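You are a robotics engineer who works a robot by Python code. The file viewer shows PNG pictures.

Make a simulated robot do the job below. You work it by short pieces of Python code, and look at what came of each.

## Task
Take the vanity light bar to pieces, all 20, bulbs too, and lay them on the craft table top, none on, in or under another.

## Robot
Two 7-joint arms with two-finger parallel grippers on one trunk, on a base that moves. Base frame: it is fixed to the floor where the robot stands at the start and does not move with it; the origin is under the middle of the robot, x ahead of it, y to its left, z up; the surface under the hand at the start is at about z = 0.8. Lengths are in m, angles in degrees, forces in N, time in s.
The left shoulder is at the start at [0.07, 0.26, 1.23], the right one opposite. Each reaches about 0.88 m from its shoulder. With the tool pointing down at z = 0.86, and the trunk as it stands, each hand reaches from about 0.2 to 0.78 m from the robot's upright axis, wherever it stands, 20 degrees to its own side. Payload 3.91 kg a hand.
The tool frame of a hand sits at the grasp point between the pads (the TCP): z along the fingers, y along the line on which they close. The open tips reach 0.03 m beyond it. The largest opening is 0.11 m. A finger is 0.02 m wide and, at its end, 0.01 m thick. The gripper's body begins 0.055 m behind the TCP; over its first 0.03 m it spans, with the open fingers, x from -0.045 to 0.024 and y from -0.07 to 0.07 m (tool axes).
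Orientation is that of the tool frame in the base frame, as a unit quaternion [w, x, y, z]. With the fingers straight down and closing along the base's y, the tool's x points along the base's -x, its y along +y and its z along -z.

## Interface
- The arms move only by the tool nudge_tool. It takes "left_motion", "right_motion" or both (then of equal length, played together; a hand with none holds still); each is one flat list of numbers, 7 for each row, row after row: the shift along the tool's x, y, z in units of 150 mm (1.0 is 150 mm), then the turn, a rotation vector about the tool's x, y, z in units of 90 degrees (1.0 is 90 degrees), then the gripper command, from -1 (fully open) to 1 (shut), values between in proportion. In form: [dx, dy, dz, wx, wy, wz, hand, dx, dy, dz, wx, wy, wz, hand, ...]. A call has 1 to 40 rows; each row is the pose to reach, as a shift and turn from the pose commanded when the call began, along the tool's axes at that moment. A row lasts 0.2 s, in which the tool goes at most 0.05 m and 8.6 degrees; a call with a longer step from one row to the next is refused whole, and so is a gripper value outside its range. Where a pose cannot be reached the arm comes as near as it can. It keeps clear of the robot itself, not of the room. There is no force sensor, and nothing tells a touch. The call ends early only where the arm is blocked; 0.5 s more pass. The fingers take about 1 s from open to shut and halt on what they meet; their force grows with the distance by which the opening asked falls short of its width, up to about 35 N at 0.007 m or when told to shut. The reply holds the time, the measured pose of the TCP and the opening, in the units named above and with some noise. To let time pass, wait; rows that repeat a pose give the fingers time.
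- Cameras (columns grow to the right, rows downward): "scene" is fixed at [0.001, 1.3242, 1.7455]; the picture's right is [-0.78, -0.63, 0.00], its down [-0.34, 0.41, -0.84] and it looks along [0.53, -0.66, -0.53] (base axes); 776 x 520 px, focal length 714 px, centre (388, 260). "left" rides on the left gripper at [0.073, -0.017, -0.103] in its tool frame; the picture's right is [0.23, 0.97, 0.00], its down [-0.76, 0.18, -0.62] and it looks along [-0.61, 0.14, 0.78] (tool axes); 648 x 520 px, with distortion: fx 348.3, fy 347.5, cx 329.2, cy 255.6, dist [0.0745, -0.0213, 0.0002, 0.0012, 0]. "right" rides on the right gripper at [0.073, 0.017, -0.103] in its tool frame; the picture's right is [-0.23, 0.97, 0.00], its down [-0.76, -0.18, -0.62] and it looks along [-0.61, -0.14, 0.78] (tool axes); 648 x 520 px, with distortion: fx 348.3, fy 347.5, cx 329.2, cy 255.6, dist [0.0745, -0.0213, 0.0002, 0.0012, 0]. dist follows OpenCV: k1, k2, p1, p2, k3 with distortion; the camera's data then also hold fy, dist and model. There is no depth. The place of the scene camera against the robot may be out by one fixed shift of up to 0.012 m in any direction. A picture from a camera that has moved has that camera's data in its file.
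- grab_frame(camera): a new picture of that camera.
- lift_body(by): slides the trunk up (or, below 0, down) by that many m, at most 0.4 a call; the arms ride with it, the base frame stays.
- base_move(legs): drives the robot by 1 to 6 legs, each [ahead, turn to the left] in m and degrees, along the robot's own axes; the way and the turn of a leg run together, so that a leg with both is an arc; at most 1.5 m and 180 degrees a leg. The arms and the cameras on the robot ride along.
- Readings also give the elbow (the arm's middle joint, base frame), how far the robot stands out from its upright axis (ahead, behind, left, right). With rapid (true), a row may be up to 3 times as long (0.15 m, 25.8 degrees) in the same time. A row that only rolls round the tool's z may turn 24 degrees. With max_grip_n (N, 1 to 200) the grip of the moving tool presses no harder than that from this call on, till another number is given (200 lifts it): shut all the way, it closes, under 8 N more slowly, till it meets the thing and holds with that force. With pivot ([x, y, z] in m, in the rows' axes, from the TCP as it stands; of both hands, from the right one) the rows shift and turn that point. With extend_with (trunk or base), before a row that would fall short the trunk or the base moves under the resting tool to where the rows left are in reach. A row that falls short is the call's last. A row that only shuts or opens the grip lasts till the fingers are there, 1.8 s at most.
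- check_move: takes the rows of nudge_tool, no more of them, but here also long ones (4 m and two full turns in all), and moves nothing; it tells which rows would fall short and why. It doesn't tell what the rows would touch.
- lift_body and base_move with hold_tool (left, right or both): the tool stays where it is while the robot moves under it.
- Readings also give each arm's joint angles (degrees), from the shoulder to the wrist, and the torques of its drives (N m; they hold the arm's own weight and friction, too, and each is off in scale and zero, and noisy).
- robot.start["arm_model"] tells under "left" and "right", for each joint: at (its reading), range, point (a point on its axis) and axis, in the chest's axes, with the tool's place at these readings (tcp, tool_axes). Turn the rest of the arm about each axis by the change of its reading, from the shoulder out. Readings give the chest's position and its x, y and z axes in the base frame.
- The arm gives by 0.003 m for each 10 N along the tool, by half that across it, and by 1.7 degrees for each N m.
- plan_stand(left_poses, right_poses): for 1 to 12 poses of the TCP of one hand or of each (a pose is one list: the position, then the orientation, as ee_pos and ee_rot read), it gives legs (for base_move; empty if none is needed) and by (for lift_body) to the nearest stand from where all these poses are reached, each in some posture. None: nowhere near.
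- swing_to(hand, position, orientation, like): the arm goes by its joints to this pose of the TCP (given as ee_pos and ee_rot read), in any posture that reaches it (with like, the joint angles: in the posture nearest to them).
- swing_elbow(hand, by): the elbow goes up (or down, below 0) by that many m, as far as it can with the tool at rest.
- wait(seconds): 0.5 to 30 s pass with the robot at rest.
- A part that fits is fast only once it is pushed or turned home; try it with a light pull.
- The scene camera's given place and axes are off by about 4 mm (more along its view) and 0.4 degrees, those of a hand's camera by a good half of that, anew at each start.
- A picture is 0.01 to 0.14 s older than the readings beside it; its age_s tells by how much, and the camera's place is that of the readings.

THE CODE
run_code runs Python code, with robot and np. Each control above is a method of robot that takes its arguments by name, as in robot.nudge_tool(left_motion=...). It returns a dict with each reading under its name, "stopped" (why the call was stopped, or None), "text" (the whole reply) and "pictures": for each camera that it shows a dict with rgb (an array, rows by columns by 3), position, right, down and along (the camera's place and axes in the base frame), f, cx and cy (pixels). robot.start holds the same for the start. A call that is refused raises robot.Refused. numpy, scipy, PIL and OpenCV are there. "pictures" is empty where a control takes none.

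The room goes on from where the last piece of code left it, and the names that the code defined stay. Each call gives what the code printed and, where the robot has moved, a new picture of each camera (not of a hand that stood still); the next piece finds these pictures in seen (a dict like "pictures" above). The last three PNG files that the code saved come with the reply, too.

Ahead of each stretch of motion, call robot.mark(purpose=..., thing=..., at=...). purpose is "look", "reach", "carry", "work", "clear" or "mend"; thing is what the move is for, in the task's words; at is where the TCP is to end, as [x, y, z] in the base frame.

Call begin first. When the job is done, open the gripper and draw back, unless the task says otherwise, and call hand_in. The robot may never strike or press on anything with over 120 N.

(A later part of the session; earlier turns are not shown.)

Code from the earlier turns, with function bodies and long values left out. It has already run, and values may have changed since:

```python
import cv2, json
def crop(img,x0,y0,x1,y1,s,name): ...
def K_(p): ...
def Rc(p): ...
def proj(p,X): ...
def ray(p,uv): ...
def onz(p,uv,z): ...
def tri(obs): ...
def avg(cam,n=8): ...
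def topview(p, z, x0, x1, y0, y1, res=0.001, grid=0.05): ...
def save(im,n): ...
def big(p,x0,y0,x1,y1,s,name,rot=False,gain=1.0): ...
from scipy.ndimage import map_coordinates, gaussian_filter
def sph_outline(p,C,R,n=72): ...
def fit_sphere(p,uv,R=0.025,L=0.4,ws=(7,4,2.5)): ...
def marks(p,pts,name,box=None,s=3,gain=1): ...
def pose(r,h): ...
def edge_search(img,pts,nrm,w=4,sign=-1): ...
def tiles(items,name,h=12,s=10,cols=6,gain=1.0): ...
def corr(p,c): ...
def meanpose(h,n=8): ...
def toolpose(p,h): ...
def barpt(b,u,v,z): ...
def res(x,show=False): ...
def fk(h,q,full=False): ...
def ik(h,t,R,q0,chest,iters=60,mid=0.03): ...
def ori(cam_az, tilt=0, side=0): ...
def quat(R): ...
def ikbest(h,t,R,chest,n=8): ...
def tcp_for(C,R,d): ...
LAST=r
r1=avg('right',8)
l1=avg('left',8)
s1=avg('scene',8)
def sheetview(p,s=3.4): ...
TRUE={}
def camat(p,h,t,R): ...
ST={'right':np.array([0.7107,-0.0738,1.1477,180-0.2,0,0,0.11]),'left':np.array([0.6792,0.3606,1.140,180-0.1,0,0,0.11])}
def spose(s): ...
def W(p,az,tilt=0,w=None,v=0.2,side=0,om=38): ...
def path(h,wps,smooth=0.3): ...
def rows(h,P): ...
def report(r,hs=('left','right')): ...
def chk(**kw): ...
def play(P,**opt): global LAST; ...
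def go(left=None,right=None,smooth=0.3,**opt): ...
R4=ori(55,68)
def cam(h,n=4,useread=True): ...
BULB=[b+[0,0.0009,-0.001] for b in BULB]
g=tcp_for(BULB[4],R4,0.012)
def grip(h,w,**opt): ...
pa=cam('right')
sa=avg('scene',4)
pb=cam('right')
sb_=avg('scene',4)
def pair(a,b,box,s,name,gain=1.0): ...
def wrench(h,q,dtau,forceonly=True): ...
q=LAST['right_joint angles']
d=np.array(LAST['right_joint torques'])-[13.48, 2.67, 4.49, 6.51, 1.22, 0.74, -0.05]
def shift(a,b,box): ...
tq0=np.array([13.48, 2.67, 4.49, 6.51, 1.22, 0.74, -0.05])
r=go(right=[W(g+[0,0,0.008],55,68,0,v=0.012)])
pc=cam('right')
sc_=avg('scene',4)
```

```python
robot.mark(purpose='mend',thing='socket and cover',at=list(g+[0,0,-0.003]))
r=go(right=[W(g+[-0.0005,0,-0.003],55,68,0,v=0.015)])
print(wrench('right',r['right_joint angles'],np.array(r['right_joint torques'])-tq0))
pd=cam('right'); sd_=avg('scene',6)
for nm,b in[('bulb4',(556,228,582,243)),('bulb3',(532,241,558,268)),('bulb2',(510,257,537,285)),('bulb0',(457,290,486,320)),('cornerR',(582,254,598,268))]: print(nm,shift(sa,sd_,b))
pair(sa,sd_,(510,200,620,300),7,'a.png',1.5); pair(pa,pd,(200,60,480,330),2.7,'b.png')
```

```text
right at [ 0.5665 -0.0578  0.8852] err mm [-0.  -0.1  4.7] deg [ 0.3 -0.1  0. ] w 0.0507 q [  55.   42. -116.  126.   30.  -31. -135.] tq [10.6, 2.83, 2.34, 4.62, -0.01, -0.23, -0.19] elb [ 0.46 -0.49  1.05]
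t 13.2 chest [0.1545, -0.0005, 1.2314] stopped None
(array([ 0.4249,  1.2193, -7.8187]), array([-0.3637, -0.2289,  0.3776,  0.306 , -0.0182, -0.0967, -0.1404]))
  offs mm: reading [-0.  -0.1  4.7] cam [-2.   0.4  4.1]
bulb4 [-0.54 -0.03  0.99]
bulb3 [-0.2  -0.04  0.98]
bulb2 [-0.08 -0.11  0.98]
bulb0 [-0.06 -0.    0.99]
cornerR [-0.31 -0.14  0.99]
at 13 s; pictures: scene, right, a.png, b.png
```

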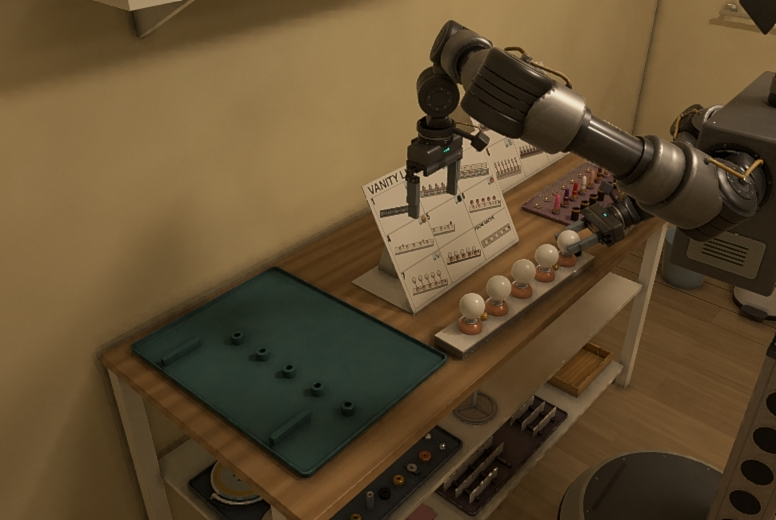

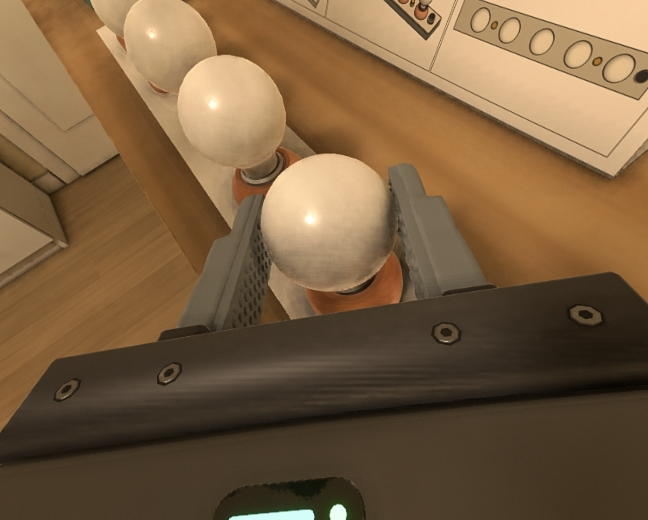

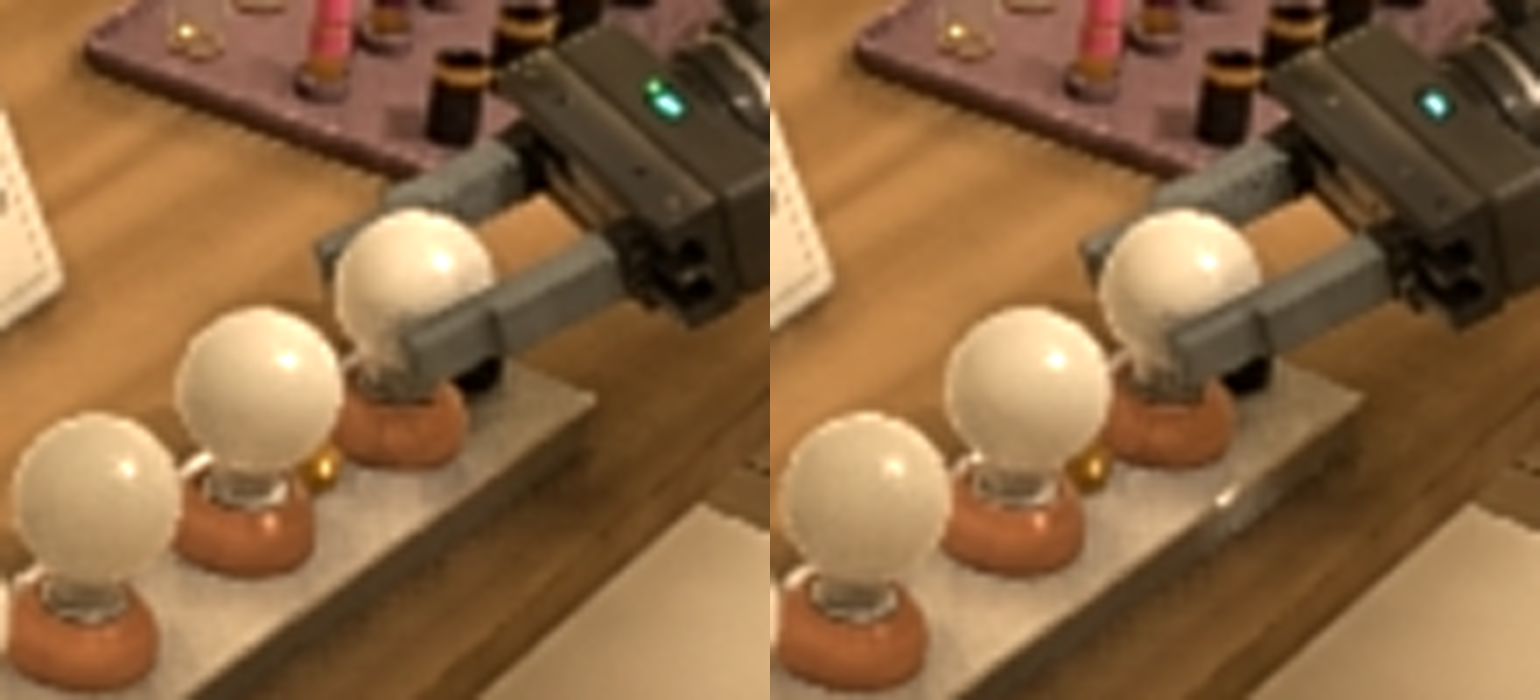

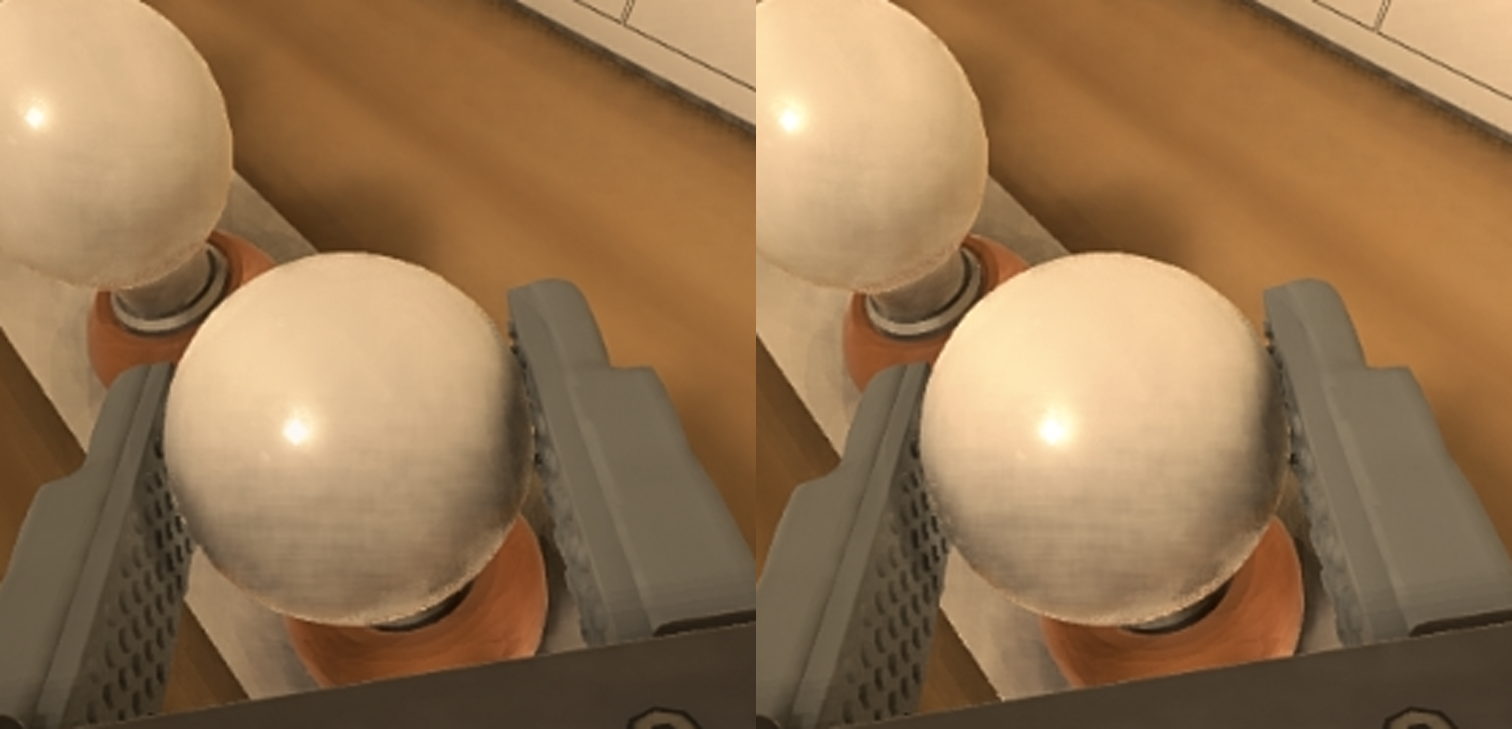

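```python
Cb=g+R4.apply([0,0,0.0107])+[-0.0003,0,0]
def arc(C,d,az0,az1,tilt,dz0=0,dz1=0,w=0,om=30):
    n=max(2,int(abs(az1-az0)/5)); return [W(tcp_for(C+[0,0,dz0+(dz1-dz0)*k/n],ori(az0+(az1-az0)*k/n,tilt),d),az0+(az1-az0)*k/n,tilt,w,om=om) for k in range(1,n+1)]
wp=arc(Cb,0.0107,55,80,68,0,0.0005,om=22)
robot.mark(purpose='work',thing='bulb',at=list(wp[-1]['s'][:3]))
r=go(right=wp)
pe=cam('right'); se_=avg('scene',6)
for nm,b in[('bulb4',(556,228,582,243)),('bulb3',(532,241,558,268)),('bulb2',(510,257,537,285)),('bulb0',(457,290,486,320))]: print(nm,shift(sd_,se_,b))
def hp(p):
    q=dict(p); a=p['rgb'].astype(float).mean(2); d=a-gaussian_filter(a,4); q['rgb']=np.repeat(np.clip(128+d*14,0,255)[...,None],3,2).astype(np.uint8); return q
pair(hp(pd),hp(pe),(240,140,420,330),4,'a.png'); pair(pd,pe,(200,60,480,330),2.7,'b.png')
```

```text
right at [ 0.5698 -0.06    0.8856] err mm [-0.9 -0.7  1.6] deg [ 0.1 -0.1 -0.1] w 0.0507 q [  70.   43. -121.  117.   11.   -2. -124.] tq [13.86, 1.06, 4.63, 6.24, 1.2, 0.79, -0.1] elb [ 0.5  -0.5   1.11]
t 15.0 chest [0.1557, 0.0004, 1.2306] stopped None
  offs mm: reading [-0.9 -0.7  1.6] cam [-1.8 -0.5  1.7]
bulb4 [0.3  0.03 0.96]
bulb3 [0.08 0.13 0.97]
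bulb2 [0.02 0.04 0.99]
bulb0 [-0.03 -0.01  1.  ]
at 15 s; pictures: scene, right, a.png, b.png
```

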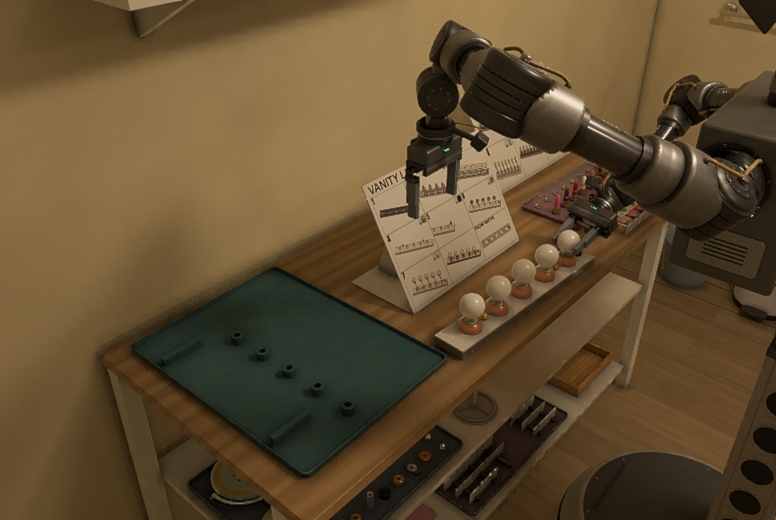

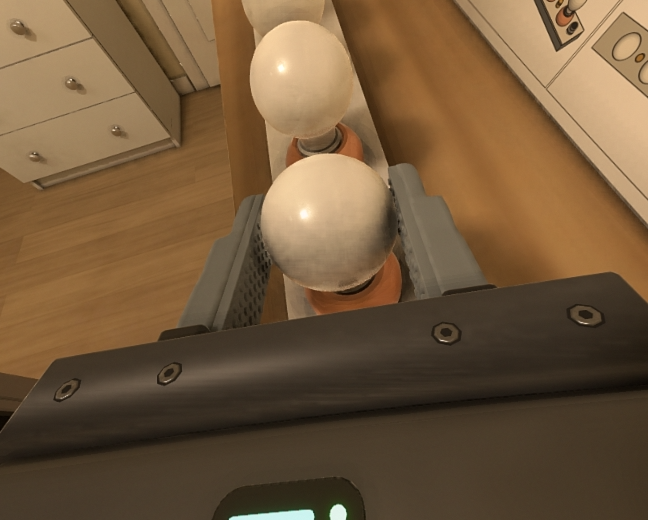

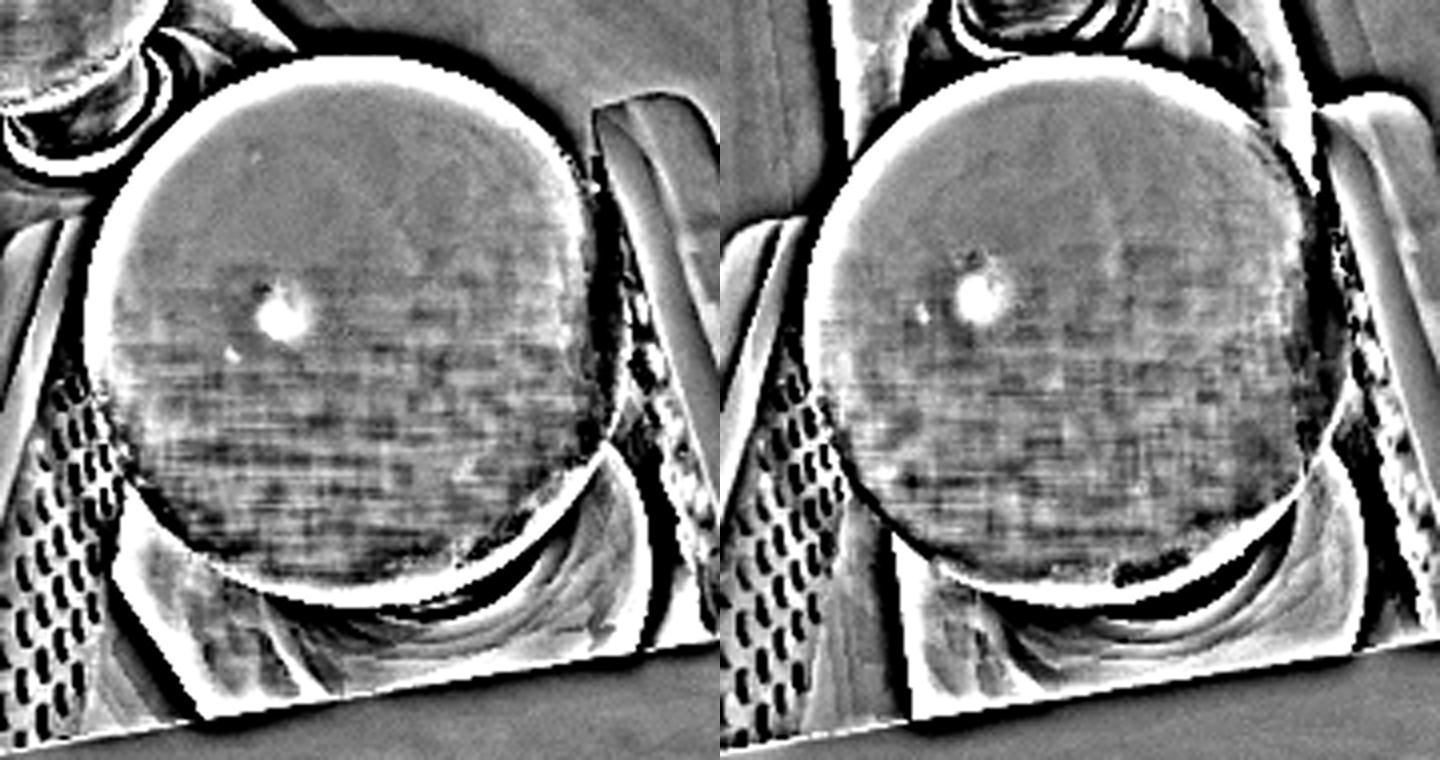

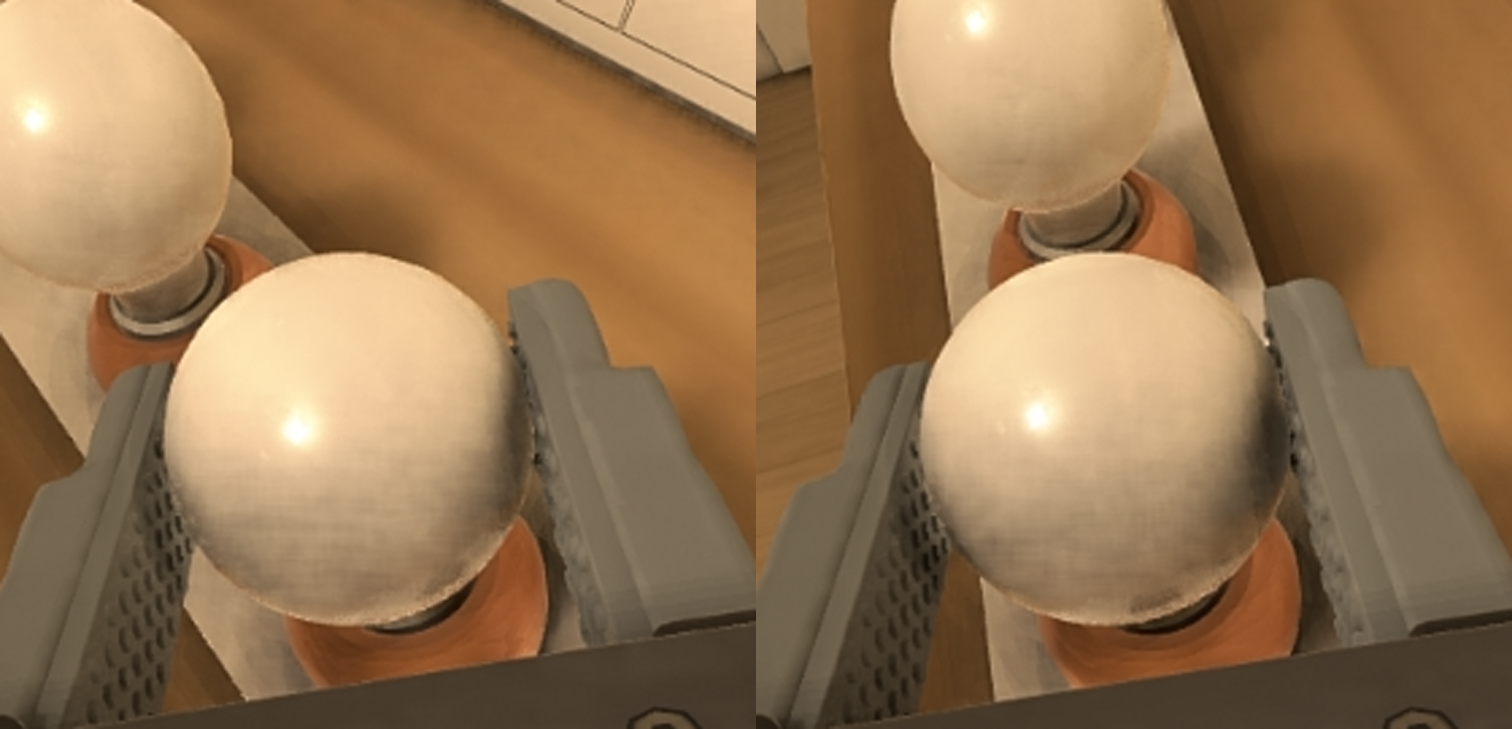

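```python
wp=arc(Cb,0.0107,80,115,68,0.0015,0.0025,om=30)
c=robot.check_move(right_motion=rows('right',path('right',arc(Cb,0.0107,80,150,68,0.0015,0.0025,om=30)))); print(c['text'])
robot.mark(purpose='work',thing='bulb',at=list(wp[-1]['s'][:3]))
r=go(right=wp)
pf=cam('right'); sf_=avg('scene',6)
for nm,b in[('bulb4',(556,228,582,243)),('bulb3',(532,241,558,268)),('bulb2',(510,257,537,285)),('cornerR',(582,254,598,268))]: print(nm,shift(se_,sf_,b))
pair(sa,sf_,(510,200,620,300),7,'a.png',1.5); pair(pe,pf,(200,60,480,330),2.7,'b.png')
```

```text
every row is in reach
right at [ 0.5748 -0.0581  0.8883] err mm [-1.8  0.4  2.3] deg [-0.1 -0.  -0.2] w 0.0507 q [  81.   32. -126.   97.   -2.   38. -128.] tq [19.32, -0.53, 6.95, 3.81, 2.05, 0.92, -0.15] elb [ 0.56 -0.44  1.16]
t 17.0 chest [0.1554, -0.0002, 1.2289] stopped None
  offs mm: reading [-1.8  0.4  2.3] cam [-1.5 -0.1  2.8]
bulb4 [ 0.8  -0.62  0.95]
bulb3 [-0.07 -0.04  0.97]
bulb2 [-0.05  0.05  0.97]
cornerR [-0.01 -1.07  0.97]
at 17 s; pictures: scene, right, a.png, b.png
```

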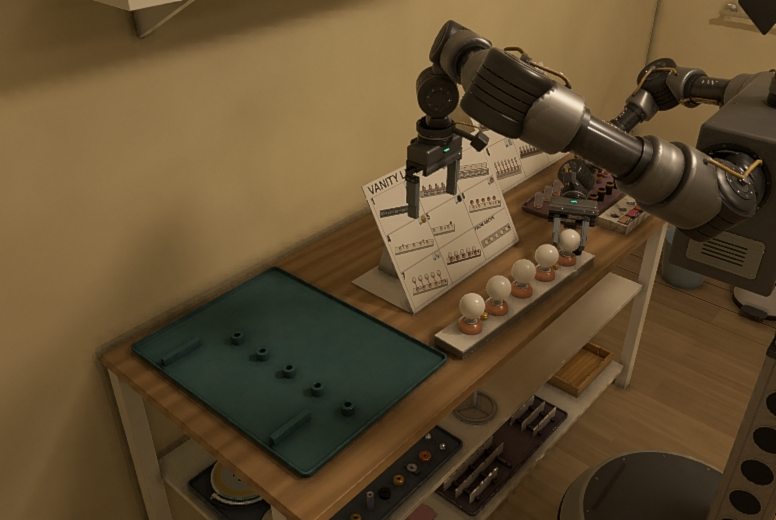

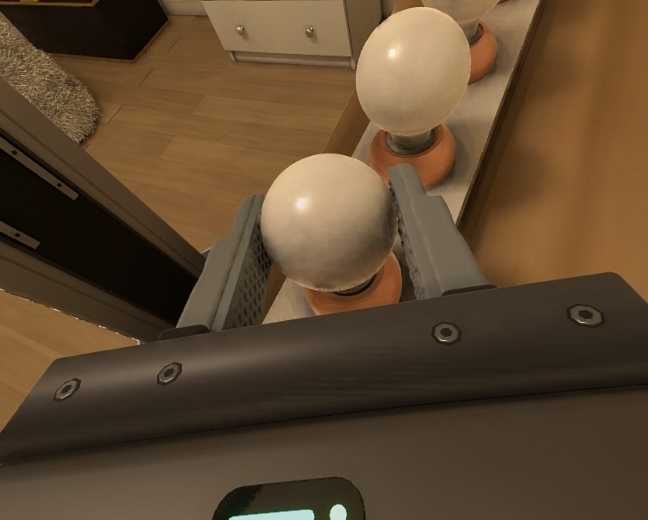

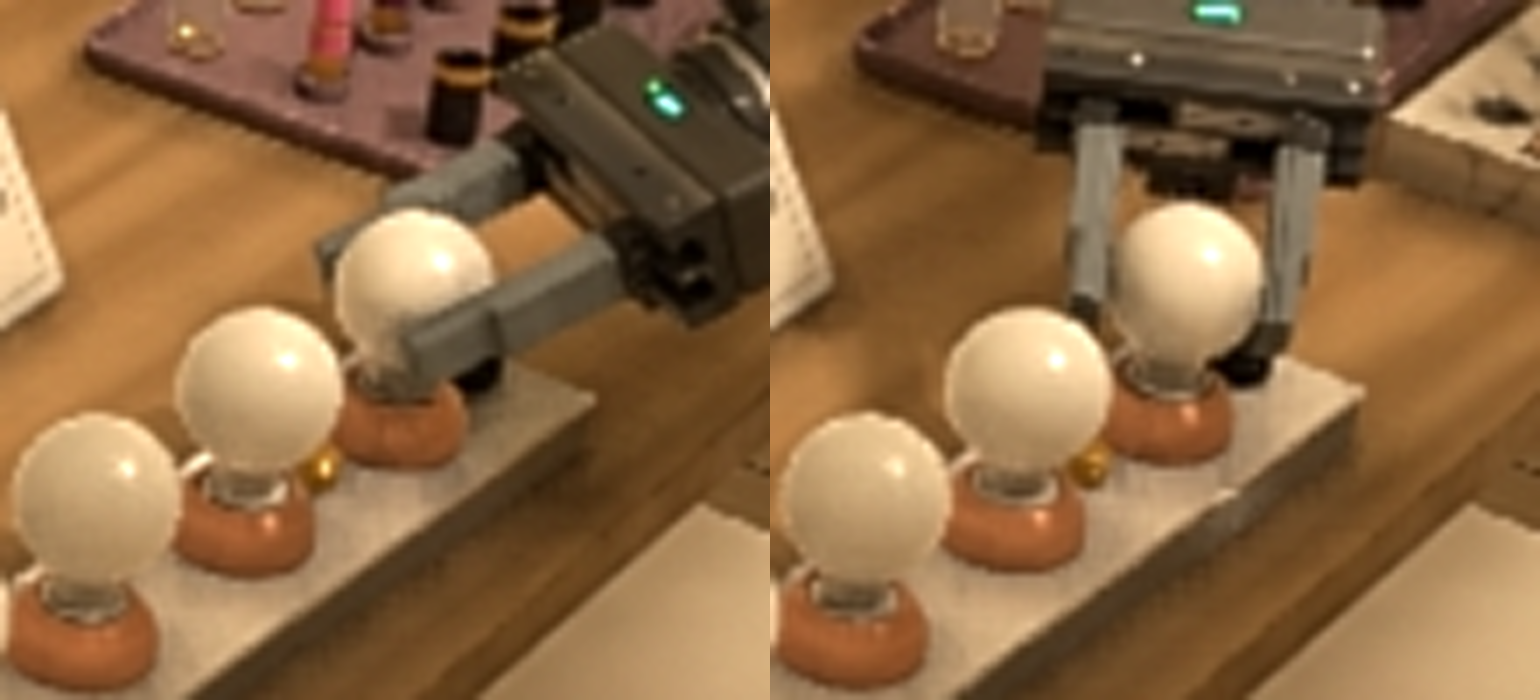

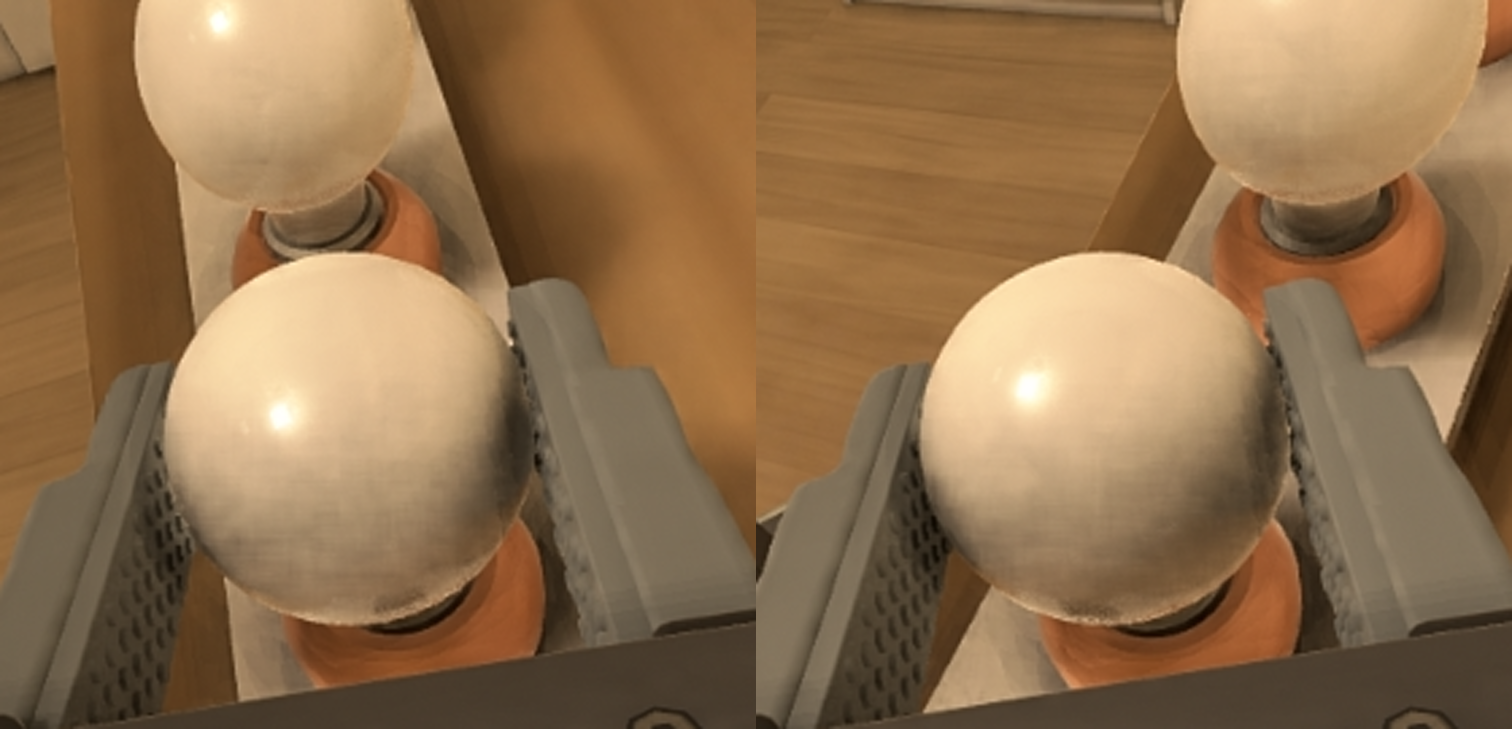

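```python
big(r1,560,185,648,245,14,'a.png',True)
big(r1,335,205,500,290,9,'b.png',True)
big(l1,120,120,275,225,9,'c.png',True)
```

```text
at 17 s; pictures: a.png, b.png, c.png
```

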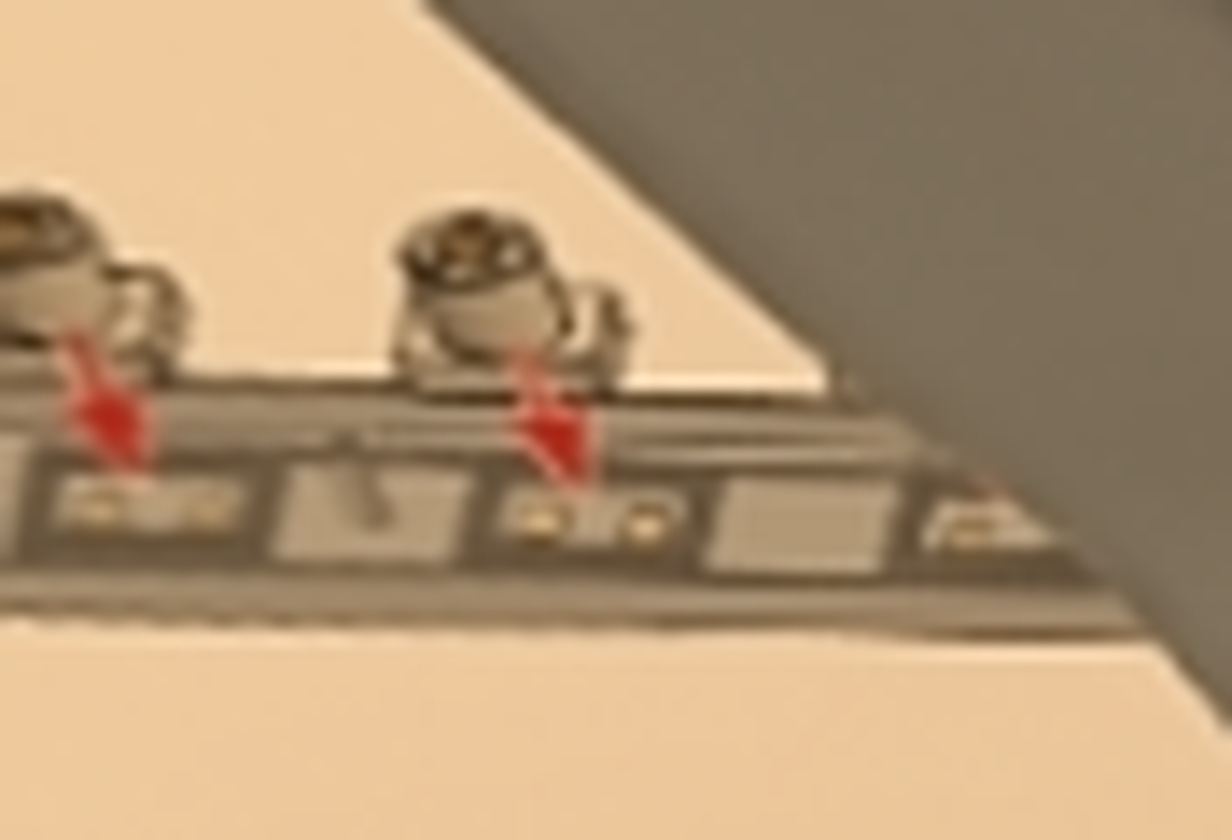

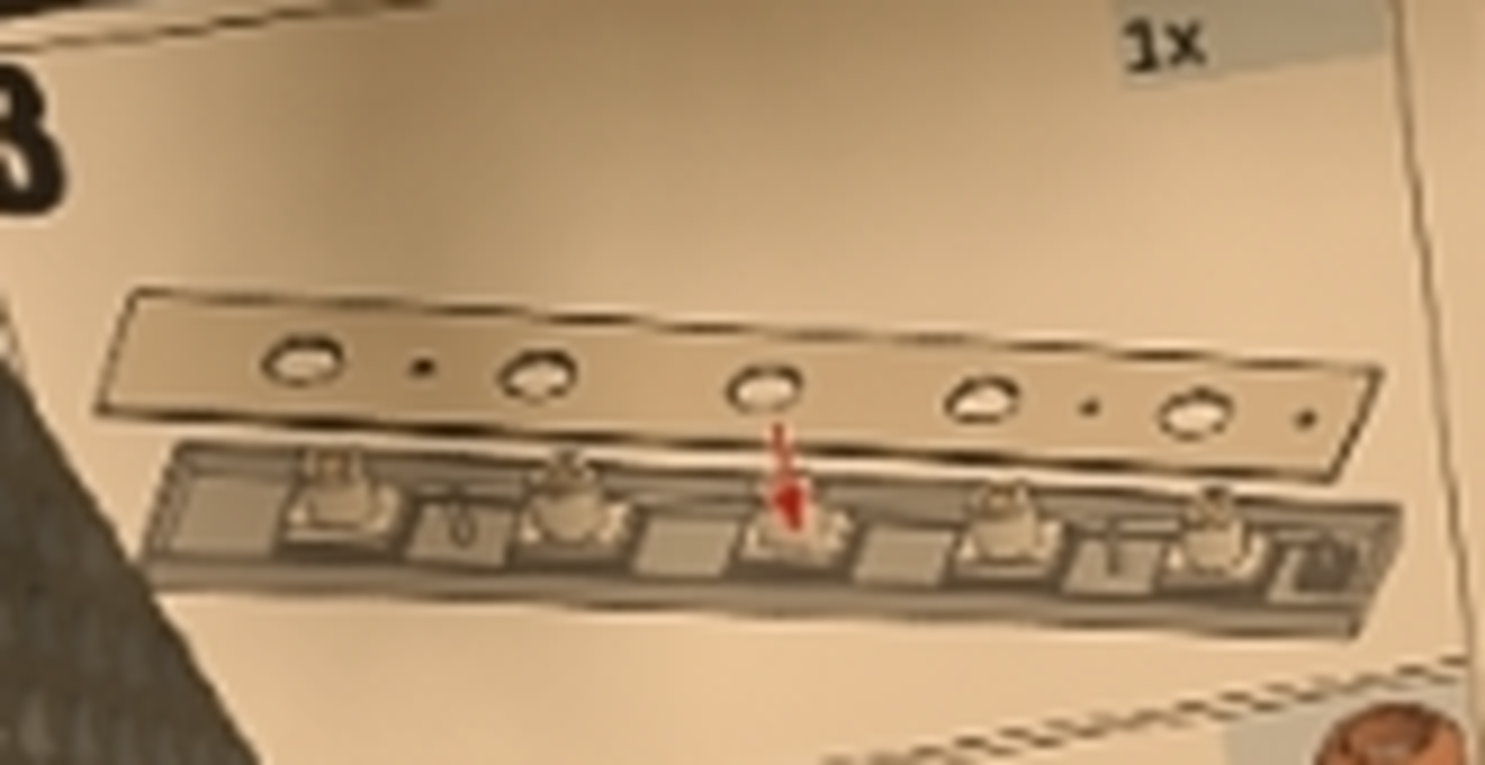

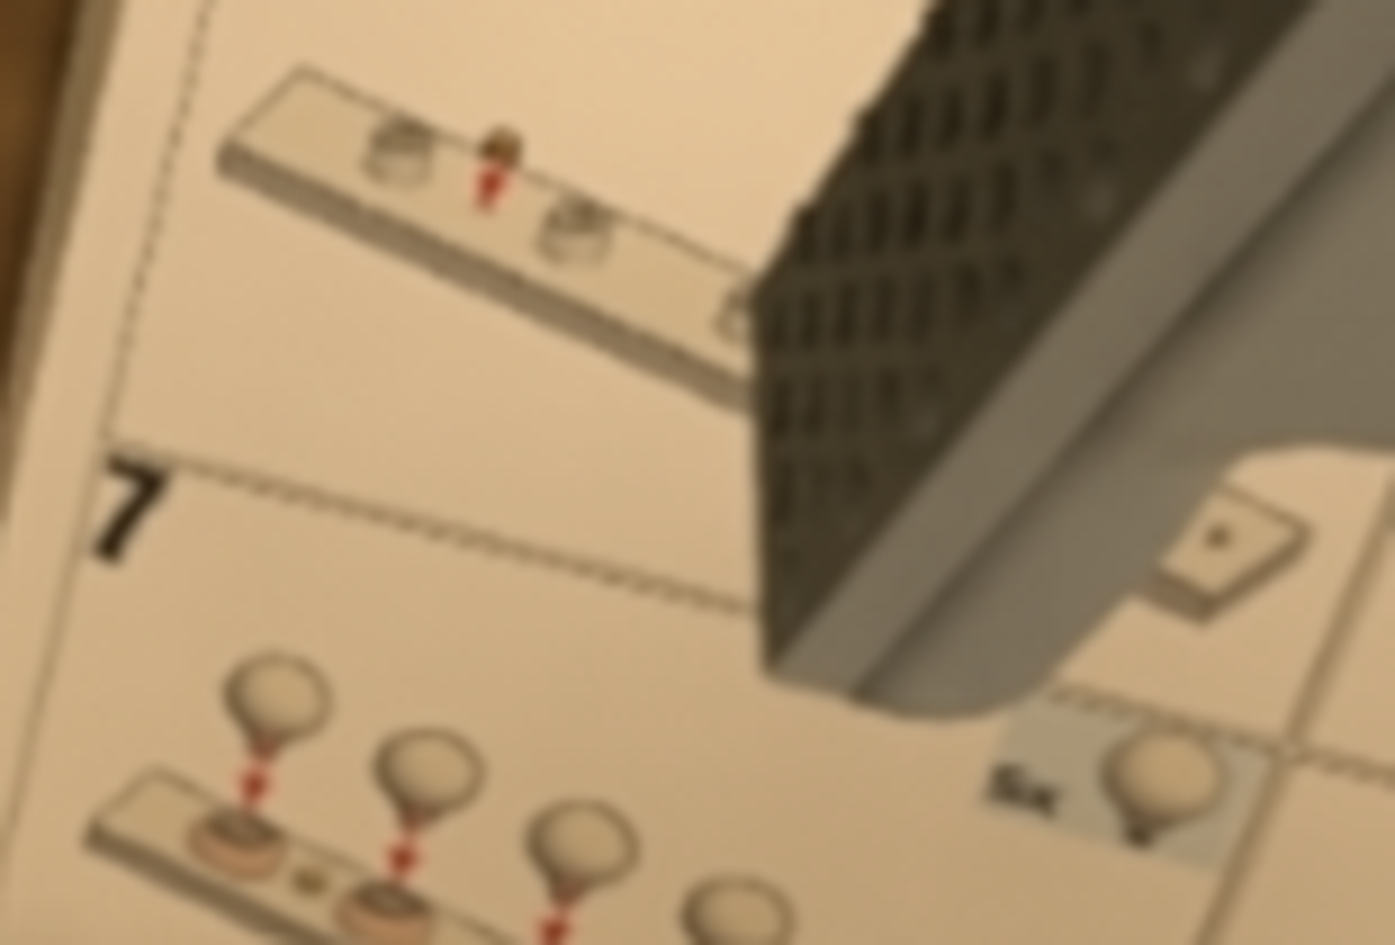

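```python
wp=[W(tcp_for(Cb+[0.0005,0,-0.001],ori(115,68),0.0107),115,68,0,v=0.015)]+arc(Cb+[0.0007,0,0],0.0107,115,150,68,-0.001,-0.001,om=30)
robot.mark(purpose='work',thing='bulb',at=list(wp[-1]['s'][:3]))
r=go(right=wp)
pg=cam('right'); sg_=avg('scene',6)
for nm,b in[('bulb4',(556,228,582,243)),('bulb3',(532,241,558,268)),('bulb2',(510,257,537,285)),('cornerR',(582,254,598,268))]: print(nm,shift(se_,sg_,b))
pair(sa,sg_,(510,200,620,300),7,'a.png',1.5); pair(pe,pg,(200,60,480,330),2.7,'b.png')
```

```text
right at [ 0.581  -0.0568  0.885 ] err mm [-0.7 -2.3  2.5] deg [ 0.1  0.4 -0.1] w 0.0507 q [  87.   10. -138.   74.   -7.   75. -143.] tq [19.18, -0.99, 3.31, -0.9, 0.69, -0.69, -0.41] elb [ 0.6  -0.31  1.19]
t 19.2 chest [0.1549, -0.001, 1.2293] stopped None
  offs mm: reading [-0.7 -2.3  2.5] cam [-1.1 -0.1  2.1]
bulb4 [0.81 0.01 0.87]
bulb3 [ 0.05 -0.05  0.97]
bulb2 [0.01 0.21 0.96]
cornerR [-0.17 -0.19  0.97]
at 19 s; pictures: scene, right, a.png, b.png
```

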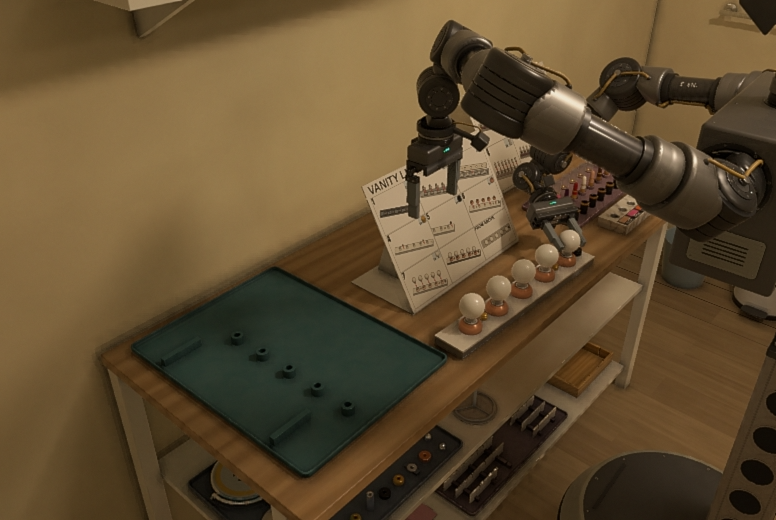

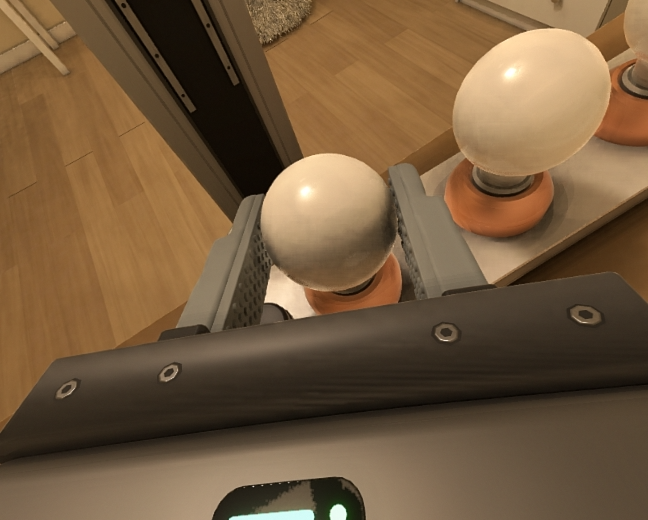

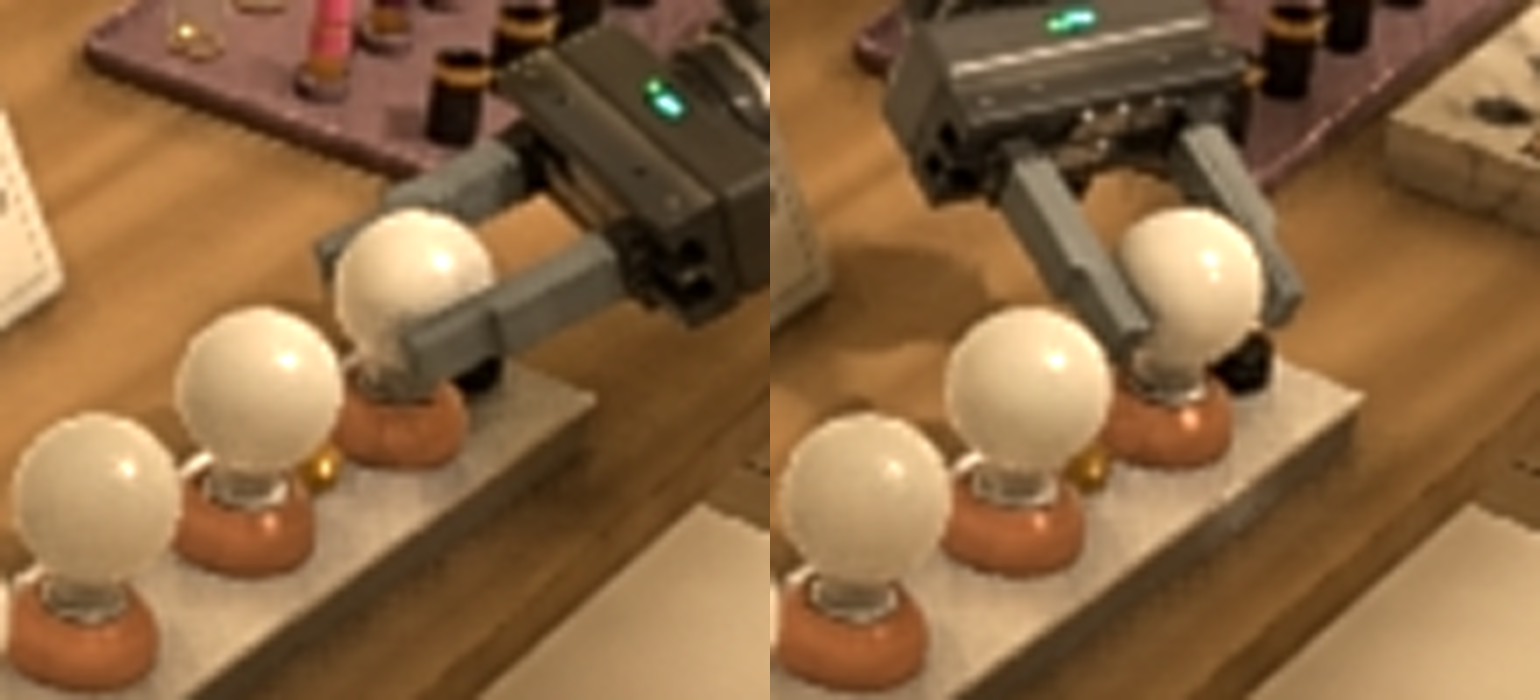

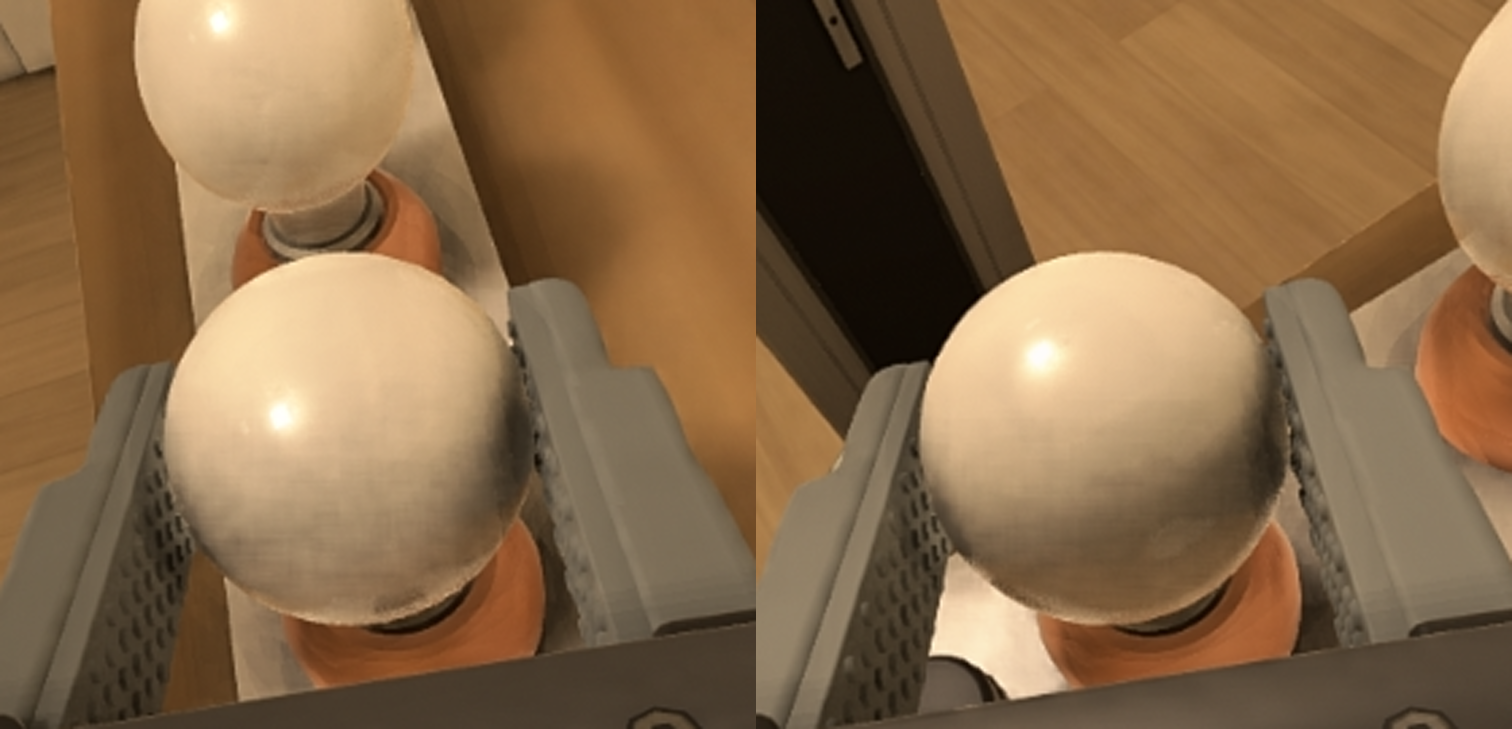

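```python
tq1=np.array(LAST['right_joint torques'])
tg=tcp_for(Cb+[0.0007,0.001,0.004],ori(150,68),0.0107)
robot.mark(purpose='work',thing='bulb',at=list(tg))
r=go(right=[W(tg,150,68,0,v=0.012)])
print(wrench('right',r['right_joint angles'],np.array(r['right_joint torques'])-tq1))
ph=cam('right'); sh_=avg('scene',6)
for nm,b in[('bulb4',(556,228,582,243)),('bulb3',(532,241,558,268)),('cup4',(556,258,578,268)),('cornerR',(582,254,598,268))]: print(nm,shift(sg_,sh_,b))
pair(sg_,sh_,(510,200,620,300),7,'a.png',1.5); pair(pg,ph,(240,100,580,330),2.2,'b.png')
```

```text
right at [ 0.5802 -0.0541  0.8876] err mm [-1.5 -0.6  0.1] deg [-0.3  0.1 -0.1] w 0.0507 q [  87.   10. -138.   74.   -7.   74. -142.] tq [24.0, -1.3, 6.5, 0.26, 1.74, 0.96, -0.34] elb [ 0.6  -0.3   1.19]
t 20.2 chest [0.1556, 0.0007, 1.229] stopped None
(array([-0.4055,  0.8821, 12.215 ]), array([ 0.6224,  0.2145, -0.2897,  0.3082,  0.0719, -0.0384,  0.0707]))
  offs mm: reading [-1.5 -0.6  0.1] cam [-2.3 -1.  -0.3]
bulb4 [ 0.03 -0.52  0.99]
bulb3 [-0.07 -0.09  0.99]
cup4 [ 0.11 -0.44  0.95]
cornerR [-0.11 -0.56  0.99]
at 20 s; pictures: scene, a.png, b.png
```

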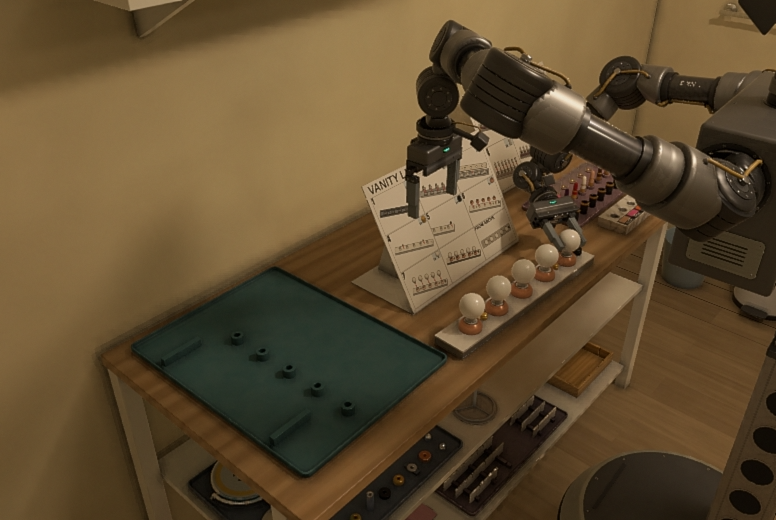

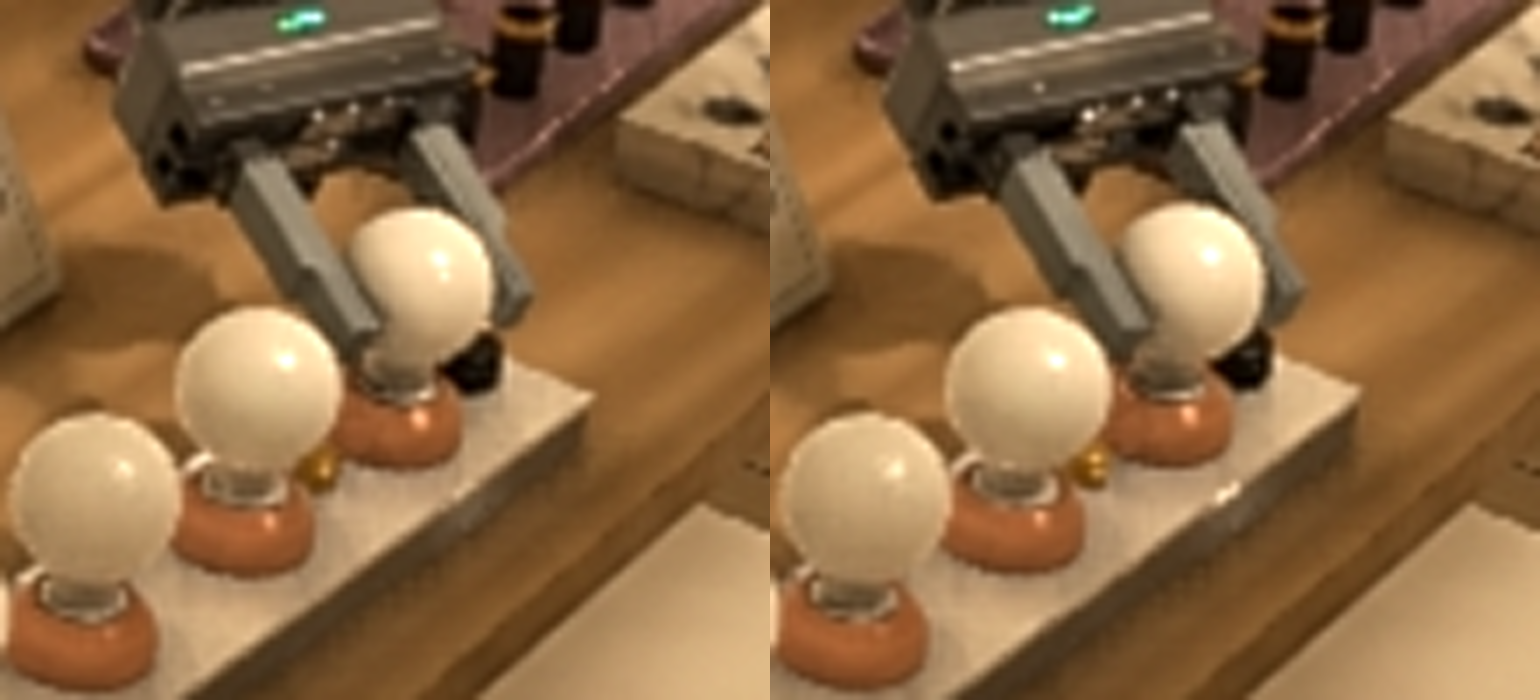

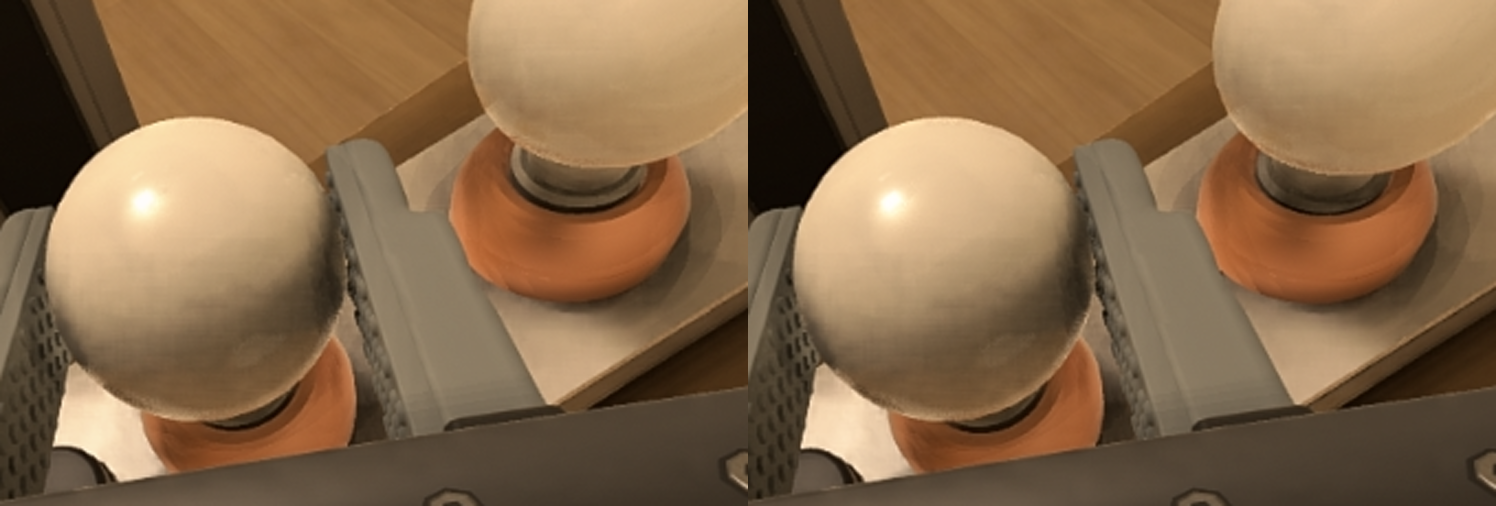

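```python
ims=[]
for nm,q in[('a 55 rest',pa),('b 55 pull',pb),('c 55 lifted',pc),('d 55 press',pd),('e 80',pe),('f 115 lifted',pf),('g 150 press',pg),('h 150 lifted',ph)]:
    im=cv2.resize(np.clip((q['rgb'][245:320,300:410]/255.)**0.6*255,0,255).astype(np.uint8),None,fx=5,fy=5,interpolation=cv2.INTER_CUBIC)
    for yy in range(0,375,50): cv2.line(im,(0,yy),(550,yy),(0,255,255),1)
    cv2.putText(im,nm,(200,30),0,0.8,(0,0,255),2); ims.append(im)
ims.append(np.zeros_like(ims[0]))
save(np.vstack([np.hstack(ims[i:i+3]) for i in(0,3,6)]),'a.png')
```

```text
at 20 s; pictures: a.png
```

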